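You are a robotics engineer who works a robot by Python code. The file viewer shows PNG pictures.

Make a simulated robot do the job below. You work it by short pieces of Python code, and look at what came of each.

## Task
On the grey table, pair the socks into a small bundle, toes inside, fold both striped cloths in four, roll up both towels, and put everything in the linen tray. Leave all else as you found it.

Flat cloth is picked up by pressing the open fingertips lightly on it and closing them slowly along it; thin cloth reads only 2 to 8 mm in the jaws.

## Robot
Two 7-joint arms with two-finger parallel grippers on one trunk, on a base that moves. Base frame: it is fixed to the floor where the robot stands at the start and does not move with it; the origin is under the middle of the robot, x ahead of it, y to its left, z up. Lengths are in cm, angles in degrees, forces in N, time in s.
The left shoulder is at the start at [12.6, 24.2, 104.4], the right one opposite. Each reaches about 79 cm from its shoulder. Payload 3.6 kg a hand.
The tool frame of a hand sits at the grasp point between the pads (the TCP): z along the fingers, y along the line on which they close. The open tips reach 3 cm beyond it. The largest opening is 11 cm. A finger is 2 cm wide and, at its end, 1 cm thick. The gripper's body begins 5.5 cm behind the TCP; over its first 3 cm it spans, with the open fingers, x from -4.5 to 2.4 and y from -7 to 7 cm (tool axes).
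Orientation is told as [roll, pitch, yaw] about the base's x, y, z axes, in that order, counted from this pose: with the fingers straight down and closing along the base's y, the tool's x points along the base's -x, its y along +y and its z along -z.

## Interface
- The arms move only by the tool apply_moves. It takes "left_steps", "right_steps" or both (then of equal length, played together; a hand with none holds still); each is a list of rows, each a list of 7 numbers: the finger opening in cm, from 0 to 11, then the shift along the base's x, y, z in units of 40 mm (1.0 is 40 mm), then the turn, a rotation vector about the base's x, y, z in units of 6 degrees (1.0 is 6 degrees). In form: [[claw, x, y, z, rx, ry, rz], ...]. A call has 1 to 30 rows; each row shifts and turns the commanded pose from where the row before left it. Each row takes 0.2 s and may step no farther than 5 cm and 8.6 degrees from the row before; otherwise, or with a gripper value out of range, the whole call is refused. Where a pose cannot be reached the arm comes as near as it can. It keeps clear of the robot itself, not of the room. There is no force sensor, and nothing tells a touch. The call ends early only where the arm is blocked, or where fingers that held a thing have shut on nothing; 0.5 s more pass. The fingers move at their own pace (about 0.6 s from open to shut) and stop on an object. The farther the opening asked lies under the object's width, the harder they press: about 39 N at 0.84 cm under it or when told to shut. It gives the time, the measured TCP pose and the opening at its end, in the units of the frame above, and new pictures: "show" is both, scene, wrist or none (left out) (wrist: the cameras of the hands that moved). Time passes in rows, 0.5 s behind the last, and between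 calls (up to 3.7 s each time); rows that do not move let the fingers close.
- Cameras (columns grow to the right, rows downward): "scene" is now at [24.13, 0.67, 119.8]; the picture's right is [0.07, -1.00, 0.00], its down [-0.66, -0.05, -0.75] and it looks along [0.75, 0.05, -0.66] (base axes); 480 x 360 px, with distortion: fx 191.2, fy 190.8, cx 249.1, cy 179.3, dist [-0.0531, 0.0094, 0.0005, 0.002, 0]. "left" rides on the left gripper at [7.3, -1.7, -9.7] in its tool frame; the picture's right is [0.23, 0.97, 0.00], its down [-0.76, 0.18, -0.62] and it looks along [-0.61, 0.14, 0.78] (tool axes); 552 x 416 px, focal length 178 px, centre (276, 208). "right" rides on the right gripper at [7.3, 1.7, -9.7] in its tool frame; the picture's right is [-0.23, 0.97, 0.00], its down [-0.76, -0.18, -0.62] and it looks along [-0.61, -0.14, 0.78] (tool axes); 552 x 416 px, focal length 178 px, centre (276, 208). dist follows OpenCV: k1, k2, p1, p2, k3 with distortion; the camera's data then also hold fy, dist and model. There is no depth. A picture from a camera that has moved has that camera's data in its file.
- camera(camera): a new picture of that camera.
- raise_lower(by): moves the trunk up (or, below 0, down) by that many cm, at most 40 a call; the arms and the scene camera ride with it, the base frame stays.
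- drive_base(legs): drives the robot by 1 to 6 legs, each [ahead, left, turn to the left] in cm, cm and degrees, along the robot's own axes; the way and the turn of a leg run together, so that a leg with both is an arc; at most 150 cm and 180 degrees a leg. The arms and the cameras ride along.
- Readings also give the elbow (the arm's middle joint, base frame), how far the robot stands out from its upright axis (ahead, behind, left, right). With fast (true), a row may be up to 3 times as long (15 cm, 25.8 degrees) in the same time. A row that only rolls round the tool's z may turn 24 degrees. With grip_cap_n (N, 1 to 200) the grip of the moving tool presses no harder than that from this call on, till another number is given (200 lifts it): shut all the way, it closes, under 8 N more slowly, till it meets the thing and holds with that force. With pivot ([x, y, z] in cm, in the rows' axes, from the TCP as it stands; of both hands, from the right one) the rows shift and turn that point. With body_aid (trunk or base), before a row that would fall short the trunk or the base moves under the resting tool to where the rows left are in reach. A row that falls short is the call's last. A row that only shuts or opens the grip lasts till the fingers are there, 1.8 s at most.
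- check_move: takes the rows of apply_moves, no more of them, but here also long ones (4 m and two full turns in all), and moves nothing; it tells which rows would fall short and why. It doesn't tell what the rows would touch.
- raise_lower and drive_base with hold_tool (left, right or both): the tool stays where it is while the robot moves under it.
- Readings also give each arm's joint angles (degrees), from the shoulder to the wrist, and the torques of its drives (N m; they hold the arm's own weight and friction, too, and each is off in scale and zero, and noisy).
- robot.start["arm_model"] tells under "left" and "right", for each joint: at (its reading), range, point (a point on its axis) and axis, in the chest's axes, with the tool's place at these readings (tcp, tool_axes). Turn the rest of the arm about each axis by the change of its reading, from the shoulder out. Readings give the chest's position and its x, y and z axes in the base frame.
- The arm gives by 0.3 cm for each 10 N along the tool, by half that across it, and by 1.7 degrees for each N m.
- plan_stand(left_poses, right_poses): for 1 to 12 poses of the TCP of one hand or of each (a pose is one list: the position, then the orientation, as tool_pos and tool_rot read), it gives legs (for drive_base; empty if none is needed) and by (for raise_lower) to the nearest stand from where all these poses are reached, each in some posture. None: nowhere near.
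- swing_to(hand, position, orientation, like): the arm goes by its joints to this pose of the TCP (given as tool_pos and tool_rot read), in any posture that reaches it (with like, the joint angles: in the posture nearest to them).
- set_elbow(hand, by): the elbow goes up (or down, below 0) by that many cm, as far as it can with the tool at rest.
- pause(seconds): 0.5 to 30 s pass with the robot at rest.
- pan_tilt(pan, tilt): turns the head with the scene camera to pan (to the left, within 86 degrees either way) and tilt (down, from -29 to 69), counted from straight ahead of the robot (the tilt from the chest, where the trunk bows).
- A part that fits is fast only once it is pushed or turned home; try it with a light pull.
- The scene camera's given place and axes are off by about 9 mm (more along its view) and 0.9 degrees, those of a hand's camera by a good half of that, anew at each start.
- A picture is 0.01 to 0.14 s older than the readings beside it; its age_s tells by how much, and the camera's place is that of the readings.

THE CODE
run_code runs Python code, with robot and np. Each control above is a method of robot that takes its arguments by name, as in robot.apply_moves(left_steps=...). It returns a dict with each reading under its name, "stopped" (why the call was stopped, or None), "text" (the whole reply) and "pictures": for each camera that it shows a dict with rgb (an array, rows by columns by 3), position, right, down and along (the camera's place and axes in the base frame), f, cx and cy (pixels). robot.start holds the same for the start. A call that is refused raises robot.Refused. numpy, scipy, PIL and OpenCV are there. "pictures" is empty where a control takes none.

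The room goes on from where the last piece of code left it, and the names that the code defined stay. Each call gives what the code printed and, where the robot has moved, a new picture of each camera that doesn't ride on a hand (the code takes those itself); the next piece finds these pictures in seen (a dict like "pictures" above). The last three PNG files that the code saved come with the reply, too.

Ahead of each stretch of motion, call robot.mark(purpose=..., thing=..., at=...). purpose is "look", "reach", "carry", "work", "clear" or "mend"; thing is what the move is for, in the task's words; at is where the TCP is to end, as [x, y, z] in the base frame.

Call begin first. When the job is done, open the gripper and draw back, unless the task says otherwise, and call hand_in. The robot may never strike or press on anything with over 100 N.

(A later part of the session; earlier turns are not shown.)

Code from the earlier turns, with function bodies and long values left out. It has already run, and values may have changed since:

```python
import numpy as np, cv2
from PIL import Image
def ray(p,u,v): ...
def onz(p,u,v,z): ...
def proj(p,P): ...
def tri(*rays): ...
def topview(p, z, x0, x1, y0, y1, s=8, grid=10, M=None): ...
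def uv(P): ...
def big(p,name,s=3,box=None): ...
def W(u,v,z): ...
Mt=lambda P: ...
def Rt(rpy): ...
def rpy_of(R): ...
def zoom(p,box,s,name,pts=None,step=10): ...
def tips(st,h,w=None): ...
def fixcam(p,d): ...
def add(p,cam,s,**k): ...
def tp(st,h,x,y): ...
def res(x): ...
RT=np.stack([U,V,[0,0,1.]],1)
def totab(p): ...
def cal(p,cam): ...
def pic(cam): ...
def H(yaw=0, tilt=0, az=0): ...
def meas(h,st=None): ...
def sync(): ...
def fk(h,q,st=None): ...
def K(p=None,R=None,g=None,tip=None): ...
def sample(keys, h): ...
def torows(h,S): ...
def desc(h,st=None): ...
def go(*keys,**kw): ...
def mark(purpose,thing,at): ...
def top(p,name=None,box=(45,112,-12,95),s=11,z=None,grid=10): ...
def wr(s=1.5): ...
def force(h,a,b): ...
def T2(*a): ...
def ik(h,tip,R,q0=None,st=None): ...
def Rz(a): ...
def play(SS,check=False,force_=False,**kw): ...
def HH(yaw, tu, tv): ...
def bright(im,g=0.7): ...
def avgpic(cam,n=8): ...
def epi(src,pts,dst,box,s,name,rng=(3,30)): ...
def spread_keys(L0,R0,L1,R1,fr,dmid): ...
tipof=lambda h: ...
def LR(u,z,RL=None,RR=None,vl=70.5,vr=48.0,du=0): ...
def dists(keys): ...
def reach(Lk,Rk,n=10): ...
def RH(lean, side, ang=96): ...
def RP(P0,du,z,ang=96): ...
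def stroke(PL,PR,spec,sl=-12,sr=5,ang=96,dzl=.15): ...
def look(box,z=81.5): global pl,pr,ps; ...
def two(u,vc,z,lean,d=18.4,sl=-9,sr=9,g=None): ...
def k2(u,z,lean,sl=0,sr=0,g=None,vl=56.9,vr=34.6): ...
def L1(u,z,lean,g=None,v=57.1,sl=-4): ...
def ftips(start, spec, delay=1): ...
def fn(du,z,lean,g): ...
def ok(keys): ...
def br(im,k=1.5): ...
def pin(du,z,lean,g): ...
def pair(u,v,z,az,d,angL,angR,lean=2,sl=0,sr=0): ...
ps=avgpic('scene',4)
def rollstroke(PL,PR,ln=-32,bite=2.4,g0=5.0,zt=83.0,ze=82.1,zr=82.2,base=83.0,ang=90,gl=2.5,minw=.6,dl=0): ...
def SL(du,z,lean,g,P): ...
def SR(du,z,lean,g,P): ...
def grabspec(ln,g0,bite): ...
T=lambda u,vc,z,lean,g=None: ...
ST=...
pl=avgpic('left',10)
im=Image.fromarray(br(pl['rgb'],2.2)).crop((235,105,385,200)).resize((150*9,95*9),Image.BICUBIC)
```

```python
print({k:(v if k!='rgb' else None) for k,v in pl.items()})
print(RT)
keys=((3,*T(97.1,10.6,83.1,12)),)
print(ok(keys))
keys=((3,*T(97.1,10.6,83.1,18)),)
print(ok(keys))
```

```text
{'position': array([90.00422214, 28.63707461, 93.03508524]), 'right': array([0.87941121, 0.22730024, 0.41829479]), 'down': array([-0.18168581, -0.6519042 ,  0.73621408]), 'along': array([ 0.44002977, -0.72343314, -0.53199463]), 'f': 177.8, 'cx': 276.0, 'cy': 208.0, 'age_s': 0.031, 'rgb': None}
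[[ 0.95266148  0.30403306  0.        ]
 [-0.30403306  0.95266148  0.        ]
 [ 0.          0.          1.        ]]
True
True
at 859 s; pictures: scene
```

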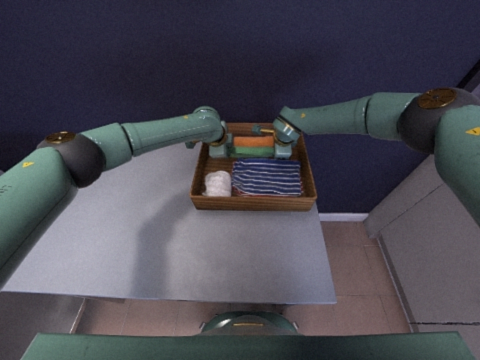

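```python
def sect(p,v,box=(92,108,79,88),s=60,k=2.2):
    u=np.arange(box[0],box[1],1/s);z=np.arange(box[3],box[2],-1/s)
    U,Z=np.meshgrid(u,z);P=np.stack([U,np.full_like(U,v),Z],-1)
    d=P-p['position']
    x=d@p['right']/(d@p['along'])*p['f']+p['cx'];y=d@p['down']/(d@p['along'])*p['f']+p['cy']
    im=cv2.remap(br(p['rgb'],k),x.astype(np.float32),y.astype(np.float32),cv2.INTER_CUBIC)
    for uu in range(box[0],box[1]): cv2.line(im,(int((uu-box[0])*s),0),(int((uu-box[0])*s),8),(255,255,0),1);cv2.putText(im,str(uu),(int((uu-box[0])*s),20),0,.4,(255,255,0),1)
    for zz in range(box[2],box[3]): cv2.line(im,(0,int((box[3]-zz)*s)),(8,int((box[3]-zz)*s)),(255,255,0),1);cv2.putText(im,str(zz),(10,int((box[3]-zz)*s)),0,.4,(255,255,0),1)
    return im
Image.fromarray(sect(pl,22.6)).save('z.png')
```

```text
at 859 s; pictures: z.png
```

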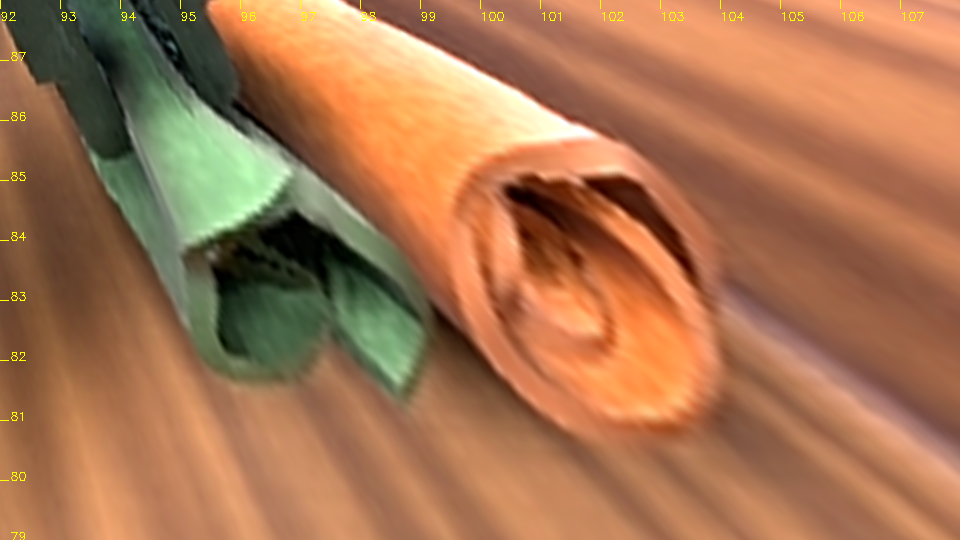

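```python
for L in (8,3,-2):
    keys=((2,*T(96.1,10.6,84.1,15)),(2,*T(95.5,10.6,84.0,L+1)),(3,*T(96.7,10.6,82.8,L)))
    print(L,ok(keys))
r=robot.check_move(left_steps=[[0,0,0,0,0,0,0]],right_steps=[[0,0,0,0,0,0,0]]);print(r['text'][:600])
```

```text
left hand would fall short: row 7 (row 7: the arm is stretched; short by 0.3 cm and 0.0 degrees; the last pose is in reach with the trunk moved by -10.0 cm; with body_aid the robot looks for a place from which the rows are in reach)
8 False
left hand would fall short: row 5, 6, 7 (row 5: the arm is stretched; short by 0.4 cm and 0.0 degrees; the last pose is in reach with the trunk moved by -15.0 cm; with body_aid the robot looks for a place from which the rows are in reach)
right hand would fall short: row 5, 6, 7 (row 5: the arm is stretched; short by 0.5 cm and 0.0 degrees; the last pose is in reach with the trunk moved by -15.0 cm; with body_aid the robot looks for a place from which the rows are in reach)
3 False
left hand would fall short: row 4, 5, 6, 7 (row 4: the arm is stretched; short by 0.2 cm and 6.0 degrees; the last pose is in reach with the trunk moved by -20.0 cm; with body_aid the robot looks for a place from which the rows are in reach)
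right hand would fall short: row 4, 6, 7 (row 4: the arm is stretched; short by 0.2 cm and 6.0 degrees; the last pose is in reach with the trunk moved by -20.0 cm; with body_aid the robot looks for a place from which the rows are in reach)
-2 False
every row is in reach
at 859 s; pictures: scene
```

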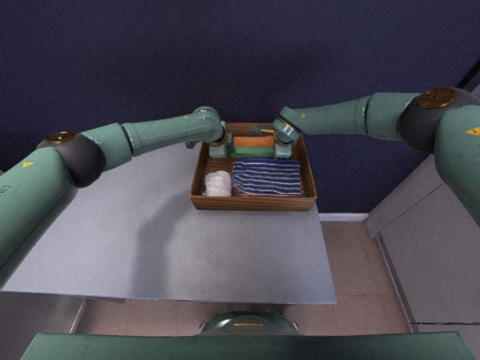

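```python
keys=((3,*T(95.5,10.6,83.9,12)),(2,*T(95.9,10.6,83.1,12)),(2,*T(96.9,10.6,82.7,12)))
if ok(keys):
    mark('carry','green towel',(96.3,10.6,85.6))
    r=go(*keys)
    print(ST['text'][:500])
pl=avgpic('left',8);pr=avgpic('right',4)
Image.fromarray(sect(pl,22.6)).save('z.png')
Image.fromarray(np.hstack([br(pl['rgb'],1.7),br(pr['rgb'],1.7)])).resize((1656,624),Image.BICUBIC).save('w.png')
```

```text
l tip [96.83 19.44 82.92] z[ 0.21 -0.16 -0.96] y[ 0.98 -0.    0.21] w 1.62 q [83, 2, -89, 31, 104, -74, -42] err [-0.09  0.05  0.11]
r tip [96.87  1.88 82.78] z[ 0.21  0.03 -0.98] y[ 0.98 -0.    0.21] w 1.65 q [92, 1, -120, 33, -91, 67, -76] err [-0.03  0.08  0.08]
time: 860.5
left_tool_pos: [97.7, -10.27, 85.81]
left_tool_rot: [12.5, -8.9, -109.7]
left_gripper_width: 1.62
left_joint angles: [83.3, 1.7, -88.9, 31.1, 104.1, -73.5, -41.5]
left_joint torques: [18.68, -1.3, 2.05, -0.58, -0.33, 0.1, 0.02]
left_elbow: [73.71, 12.5, 110.79]
right_tool_pos: [92.23, -27.57, 85.71]
right_tool_rot: [12.1, 1.9, -107.3]
right_gripper_width: 1.65
right_joint angles: [91.8, 1.0, -120.1, 33.1, -90.7, 66.8, -76.3]
right_joint torques: [21.78, 0.44, 2.91, -1.1, -0.18, -0.37
at 861 s; pictures: scene, z.png, w.png
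```

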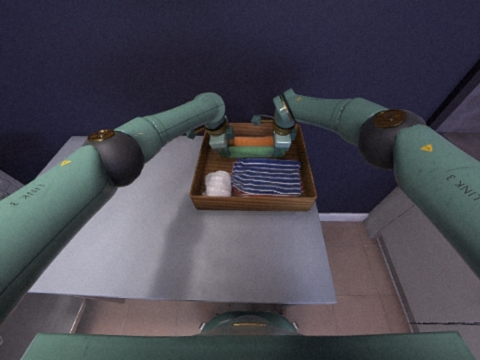

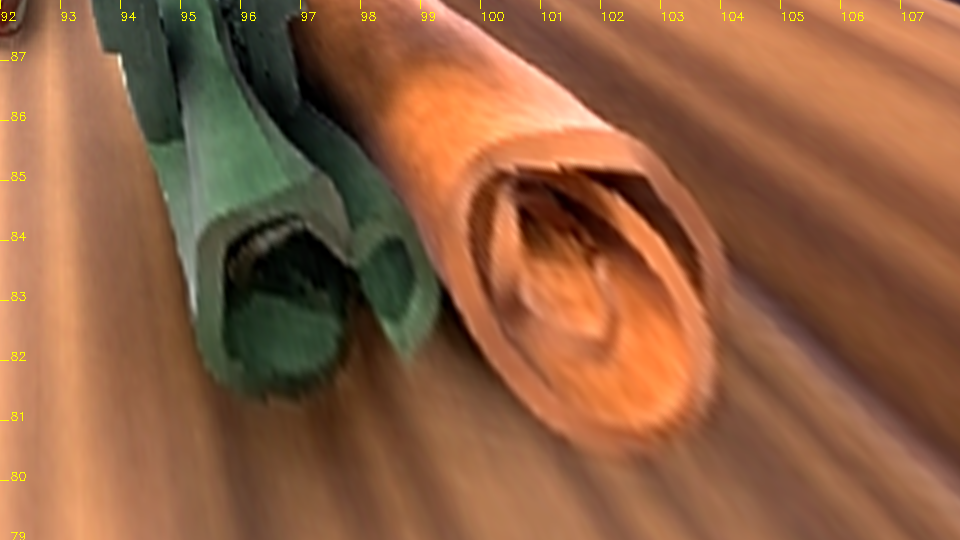

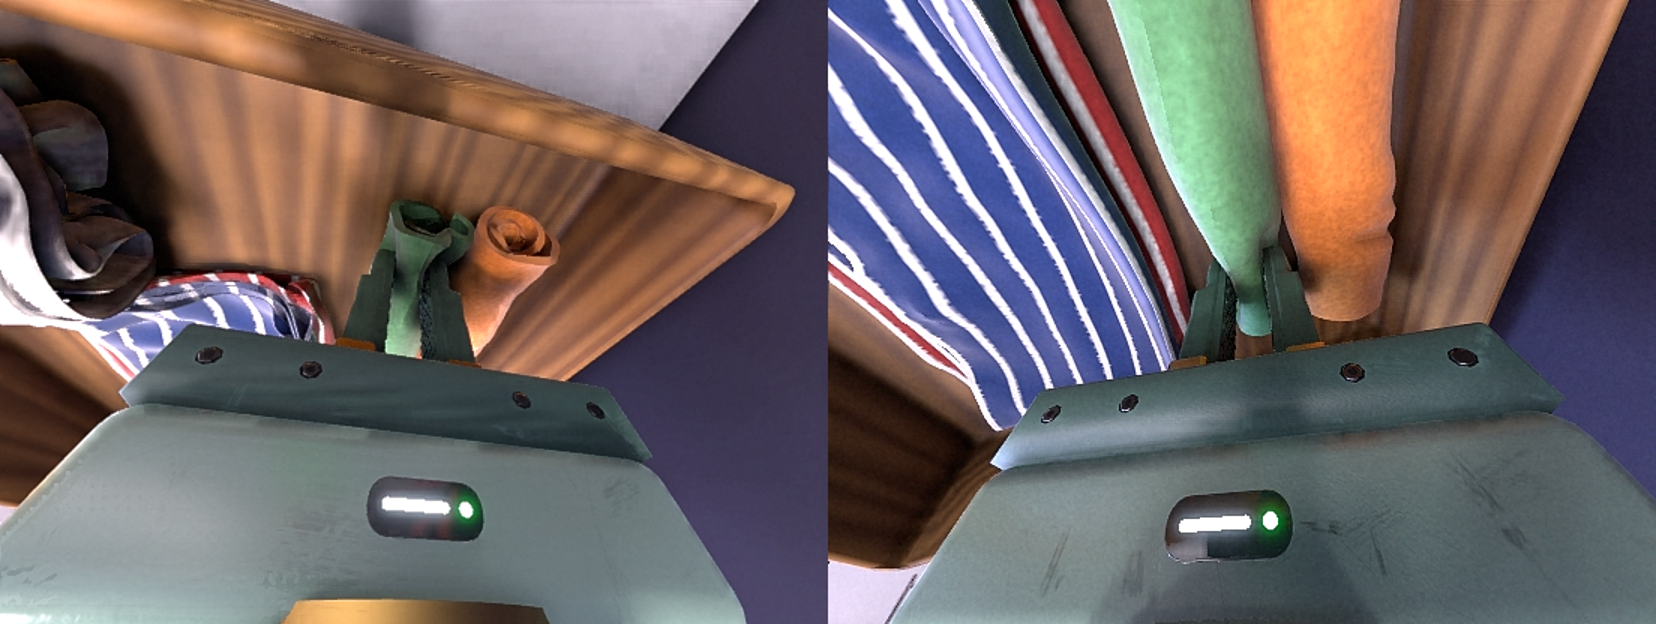

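```python
keys=((3,*T(96.7,10.6,83.3,13,3.0)),(3,*T(95.6,10.6,88.0,14,3.6)),(3,*T(92,10.6,96,16,4.5)))
if ok(keys):
    mark('clear','green towel',(91.2,10.6,99))
    r=go(*keys,grip_cap_n=200)
look((74,110,-9,29),z=83)
```

```text
l tip [91.96 19.56 96.1 ] z[ 0.27 -0.15 -0.95] y[0.96 0.   0.28] w 4.47 q [98, 20, -92, 74, 106, -84, -12] err [-0.04  0.15  0.  ]
r tip [91.99  1.82 96.01] z[ 0.28  0.03 -0.96] y[0.96 0.   0.28] w 4.52 q [115, 16, -122, 75, -98, 68, -53] err [-0.01  0.03  0.01]
at 863 s; pictures: scene, s.png, w.png, a.png
```

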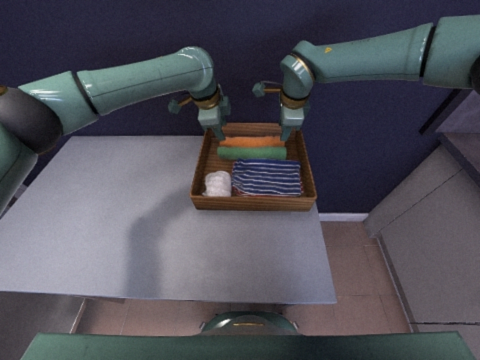

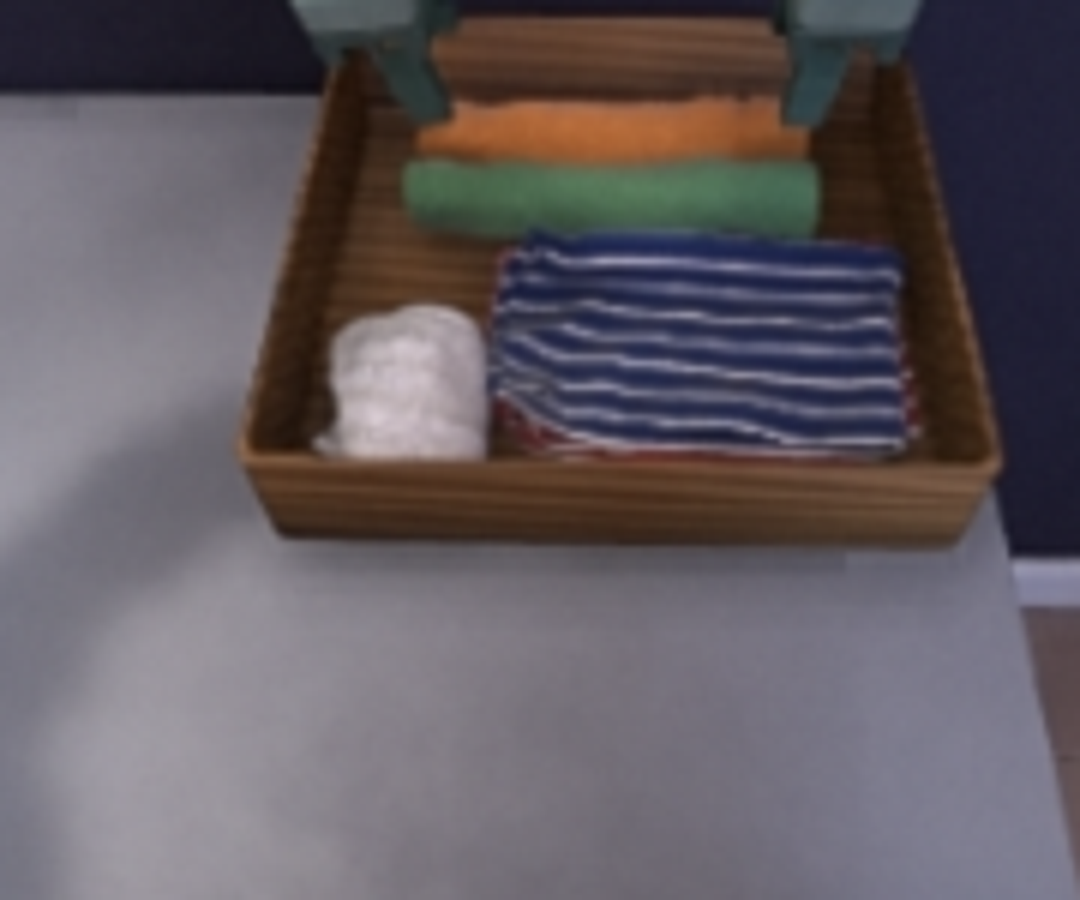

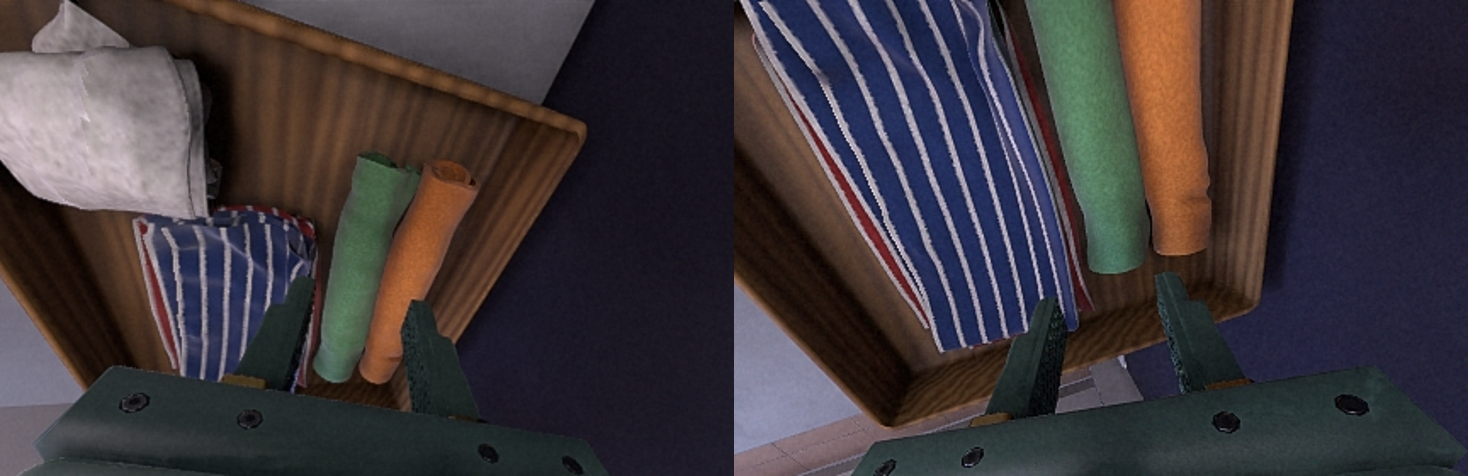

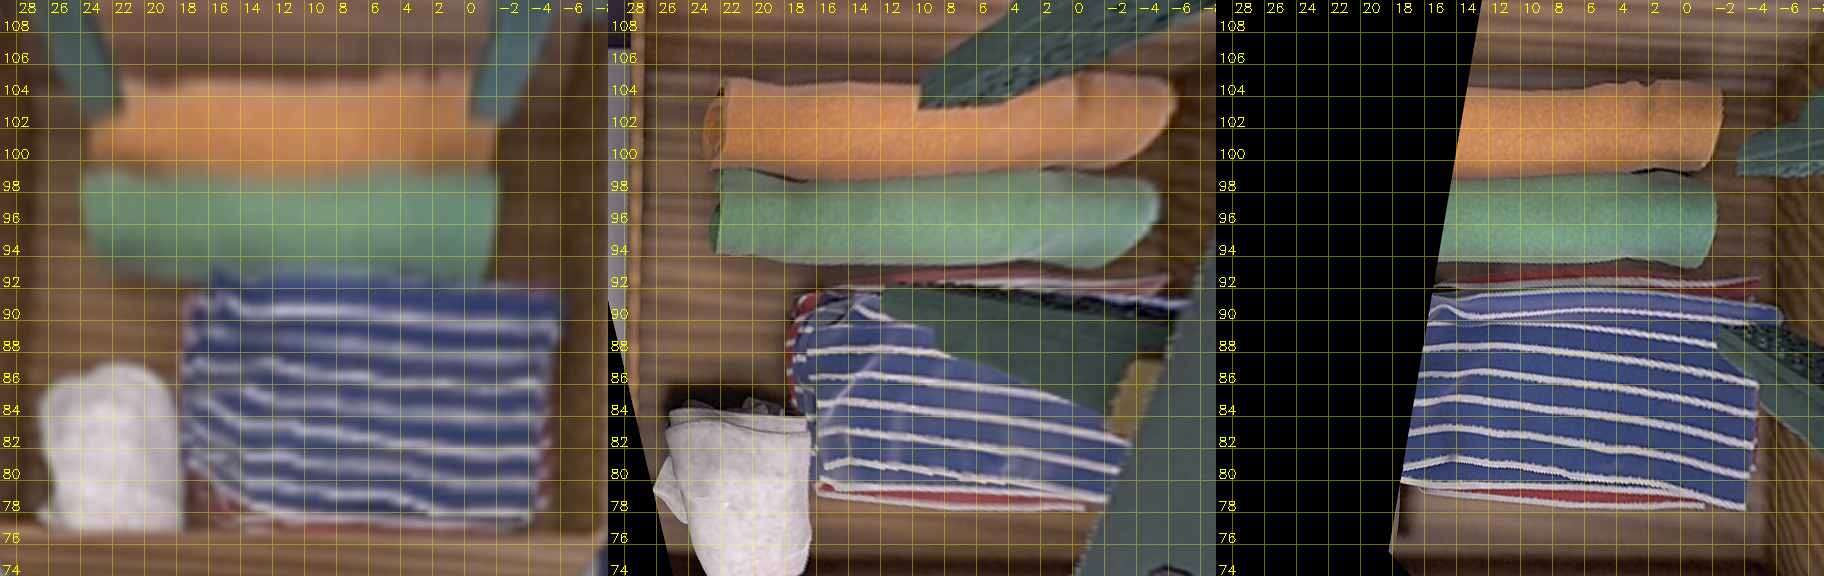

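```python
pl=avgpic('left',10)
im=Image.fromarray(br(pl['rgb'],2.0)).crop((220,100,380,300)).resize((160*6,200*6),Image.BICUBIC); im.save('z.png')
```

```text
at 863 s; pictures: z.png
```

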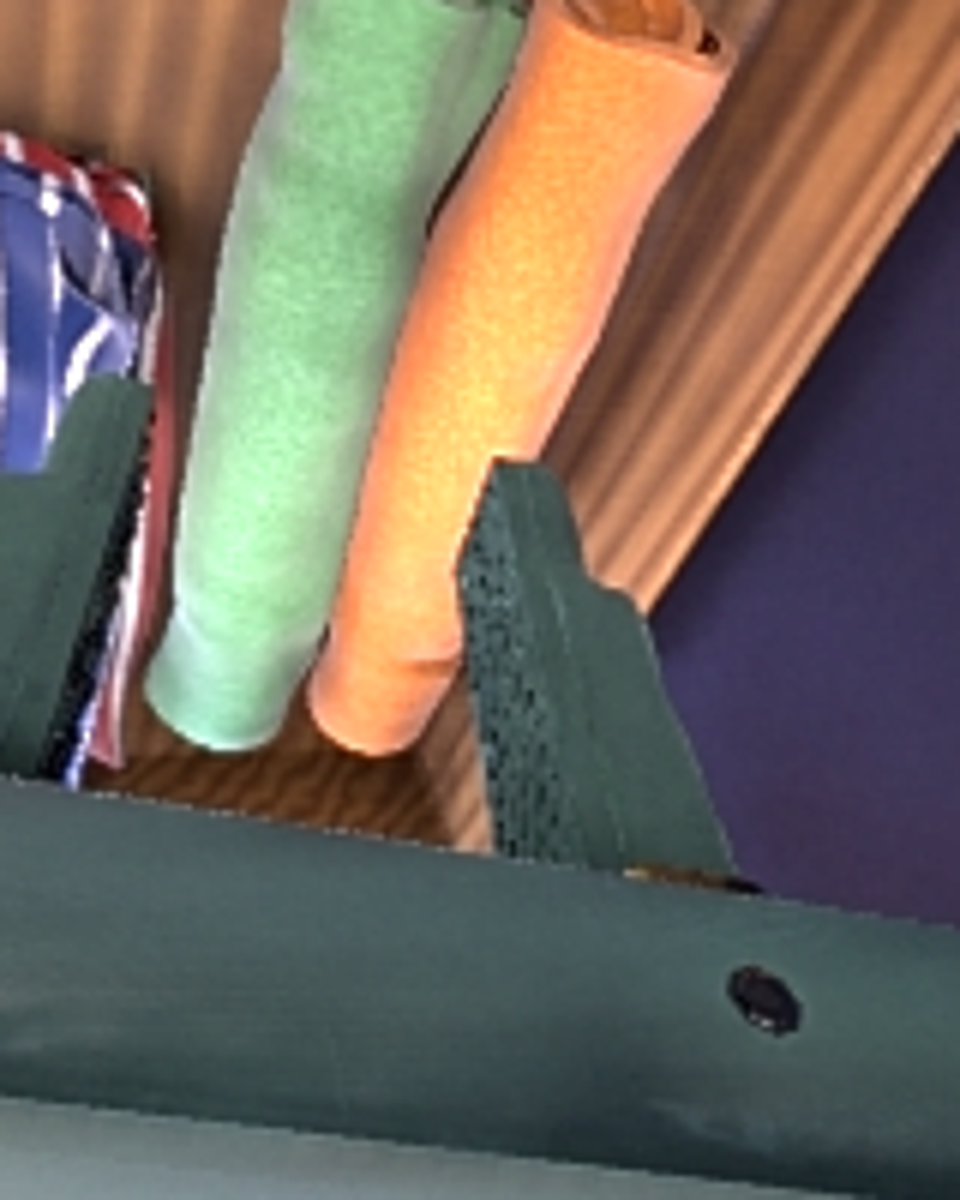

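```python
keys=((3,*two(83,10.6,100,18,d=24,sl=-7,sr=3,g=7)),(4,*two(70,10.6,102,20,d=36,sl=-5,sr=4,g=9)))
if ok(keys):
    mark('clear','linen tray',(69,10.6,105))
    r=go(*keys)
look((70,110,-9,31),z=83)
```

```text
l tip [ 69.92  28.66 102.12] z[ 0.35 -0.09 -0.93] y[0.94 0.   0.35] w 8.99 q [115, 52, -99, 138, 108, -94, 25] err [-0.1   0.06  0.01]
r tip [ 69.98  -7.34 102.08] z[ 0.34  0.07 -0.94] y[0.94 0.   0.34] w 9.02 q [139, 52, -126, 139, -117, 75, -26] err [-0.03  0.05  0.08]
at 865 s; pictures: scene, s.png, w.png, a.png
```

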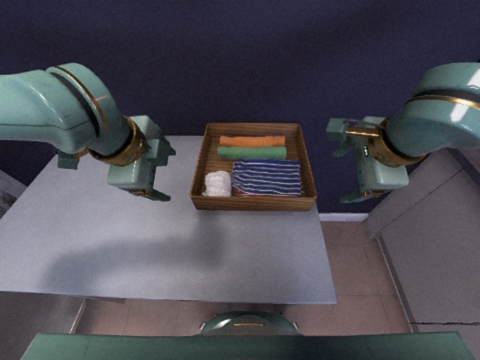

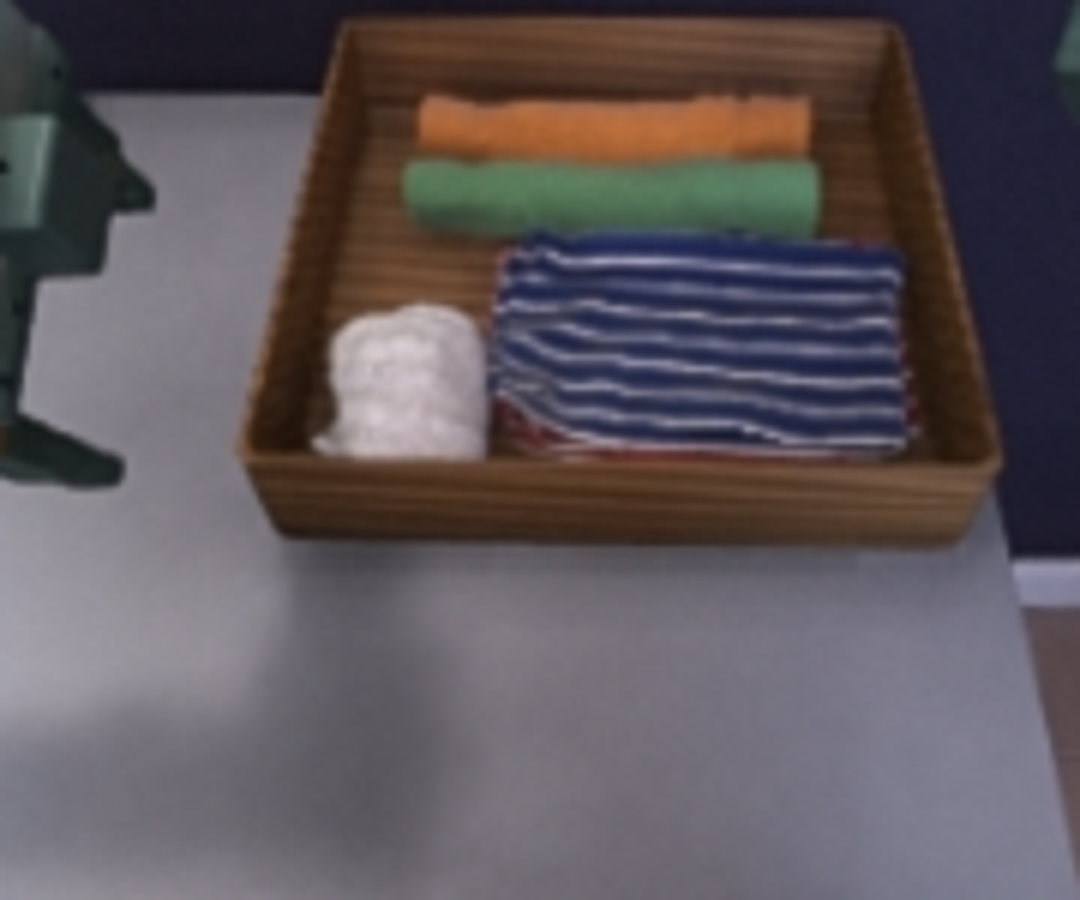

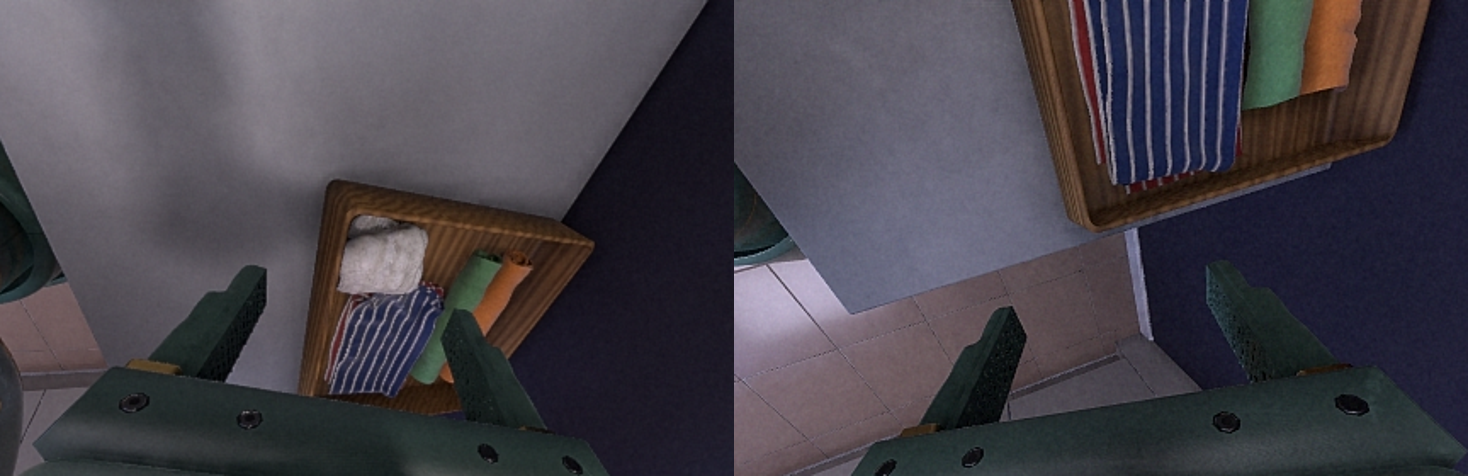

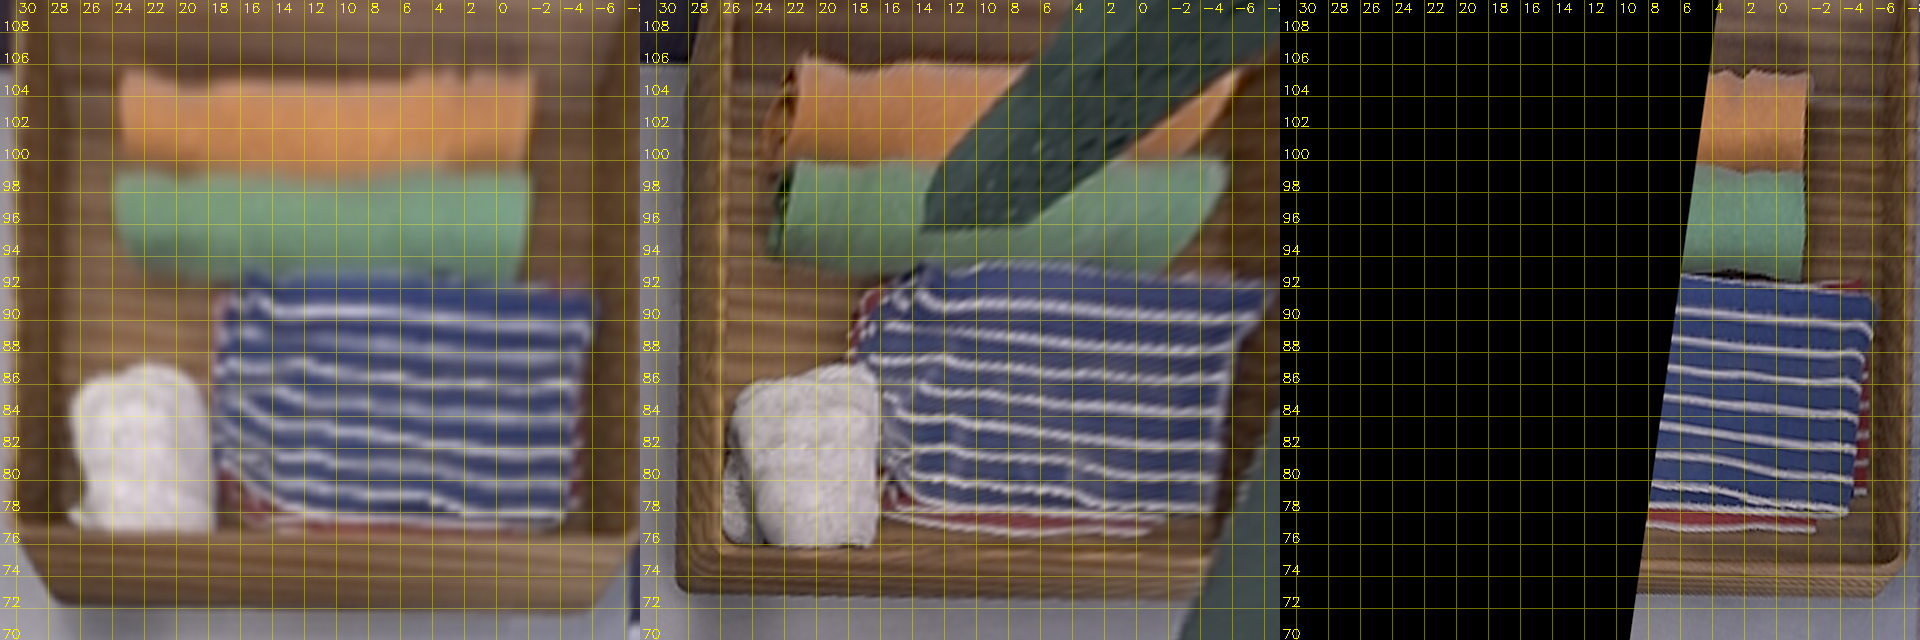

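```python
p0=dict(robot.start['pictures']['scene'])
print({k:v for k,v in p0.items() if k!='rgb'})
print({k:v for k,v in ps.items() if k!='rgb'})
Image.fromarray(np.hstack([br(p0['rgb'],1.3),br(ps['rgb'],1.3)])).resize((1920,720),Image.BICUBIC).save('z.png')
```

```text
{'position': array([ 24.13,   0.67, 119.8 ]), 'right': array([ 0.0707, -0.9975,  0.    ]), 'down': array([-0.6591, -0.0468, -0.7506]), 'along': array([ 0.7487,  0.0531, -0.6608]), 'f': 191.2, 'cx': 249.1, 'cy': 179.3, 'fy': 190.8, 'dist': array([-0.0531,  0.0094,  0.0005,  0.002 ,  0.    ]), 'model': 'radial', 'age_s': 0.025}
{'position': array([ 45.16252827,  11.99696523, 133.06453381]), 'right': array([-0.00193182, -0.99999412,  0.00283277]), 'down': array([-7.95105423e-01, -1.81995483e-04, -6.06471214e-01]), 'along': array([ 0.60646816, -0.00342394, -0.7951004 ]), 'f': 191.2, 'cx': 249.1, 'cy': 179.3, 'fy': 190.8, 'dist': array([-0.0531,  0.0094,  0.0005,  0.002 ,  0.    ]), 'model': 'radial', 'age_s': 0.04}
at 865 s; pictures: z.png
```

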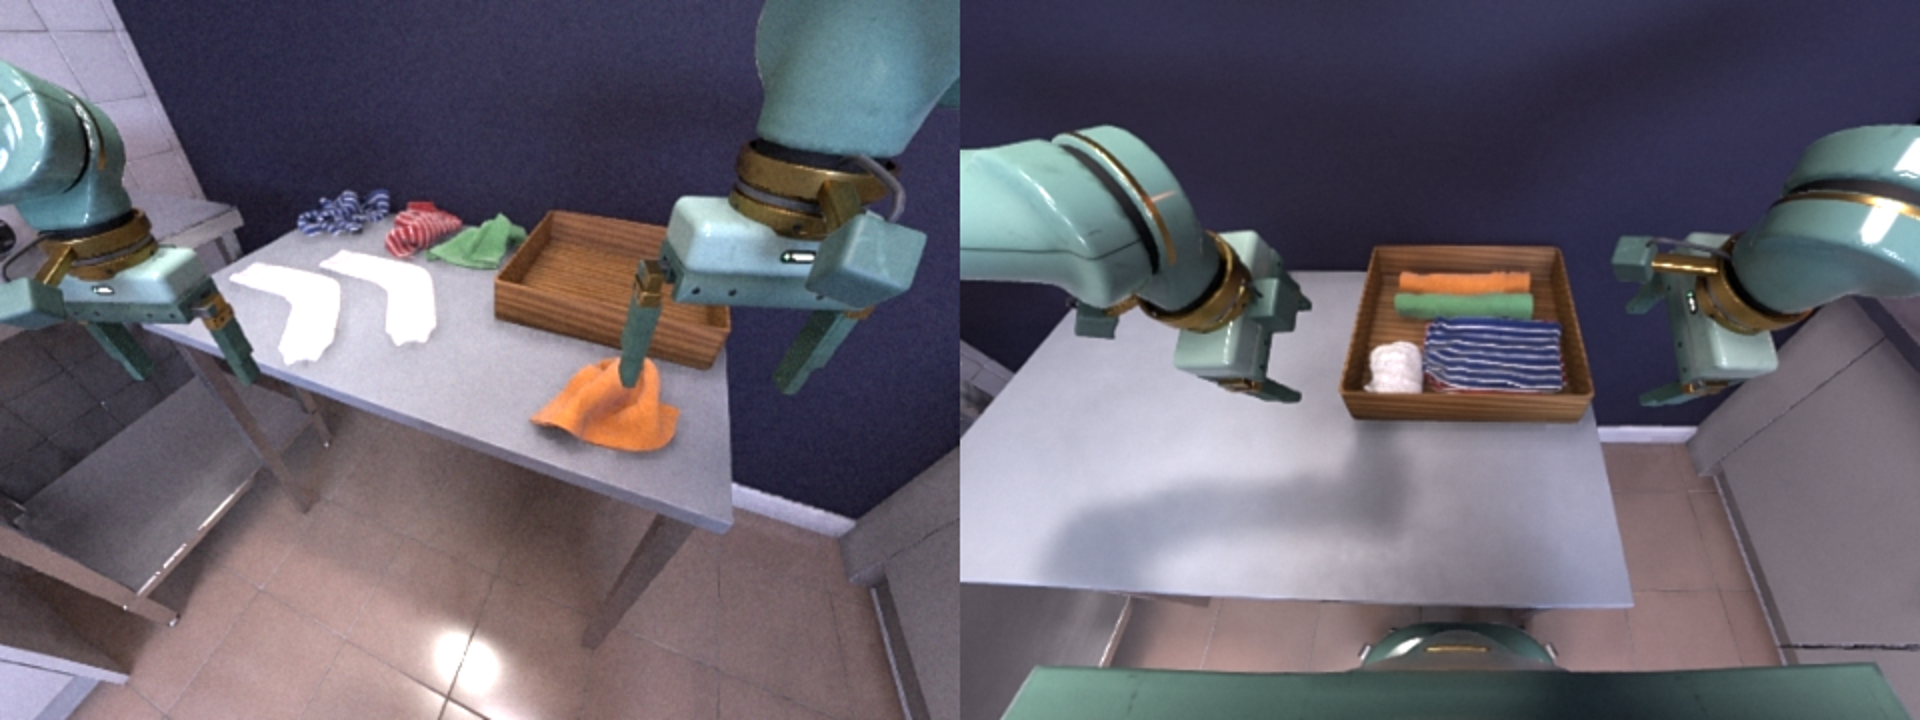

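Request:
hand_in()

```text
Handed in.
```

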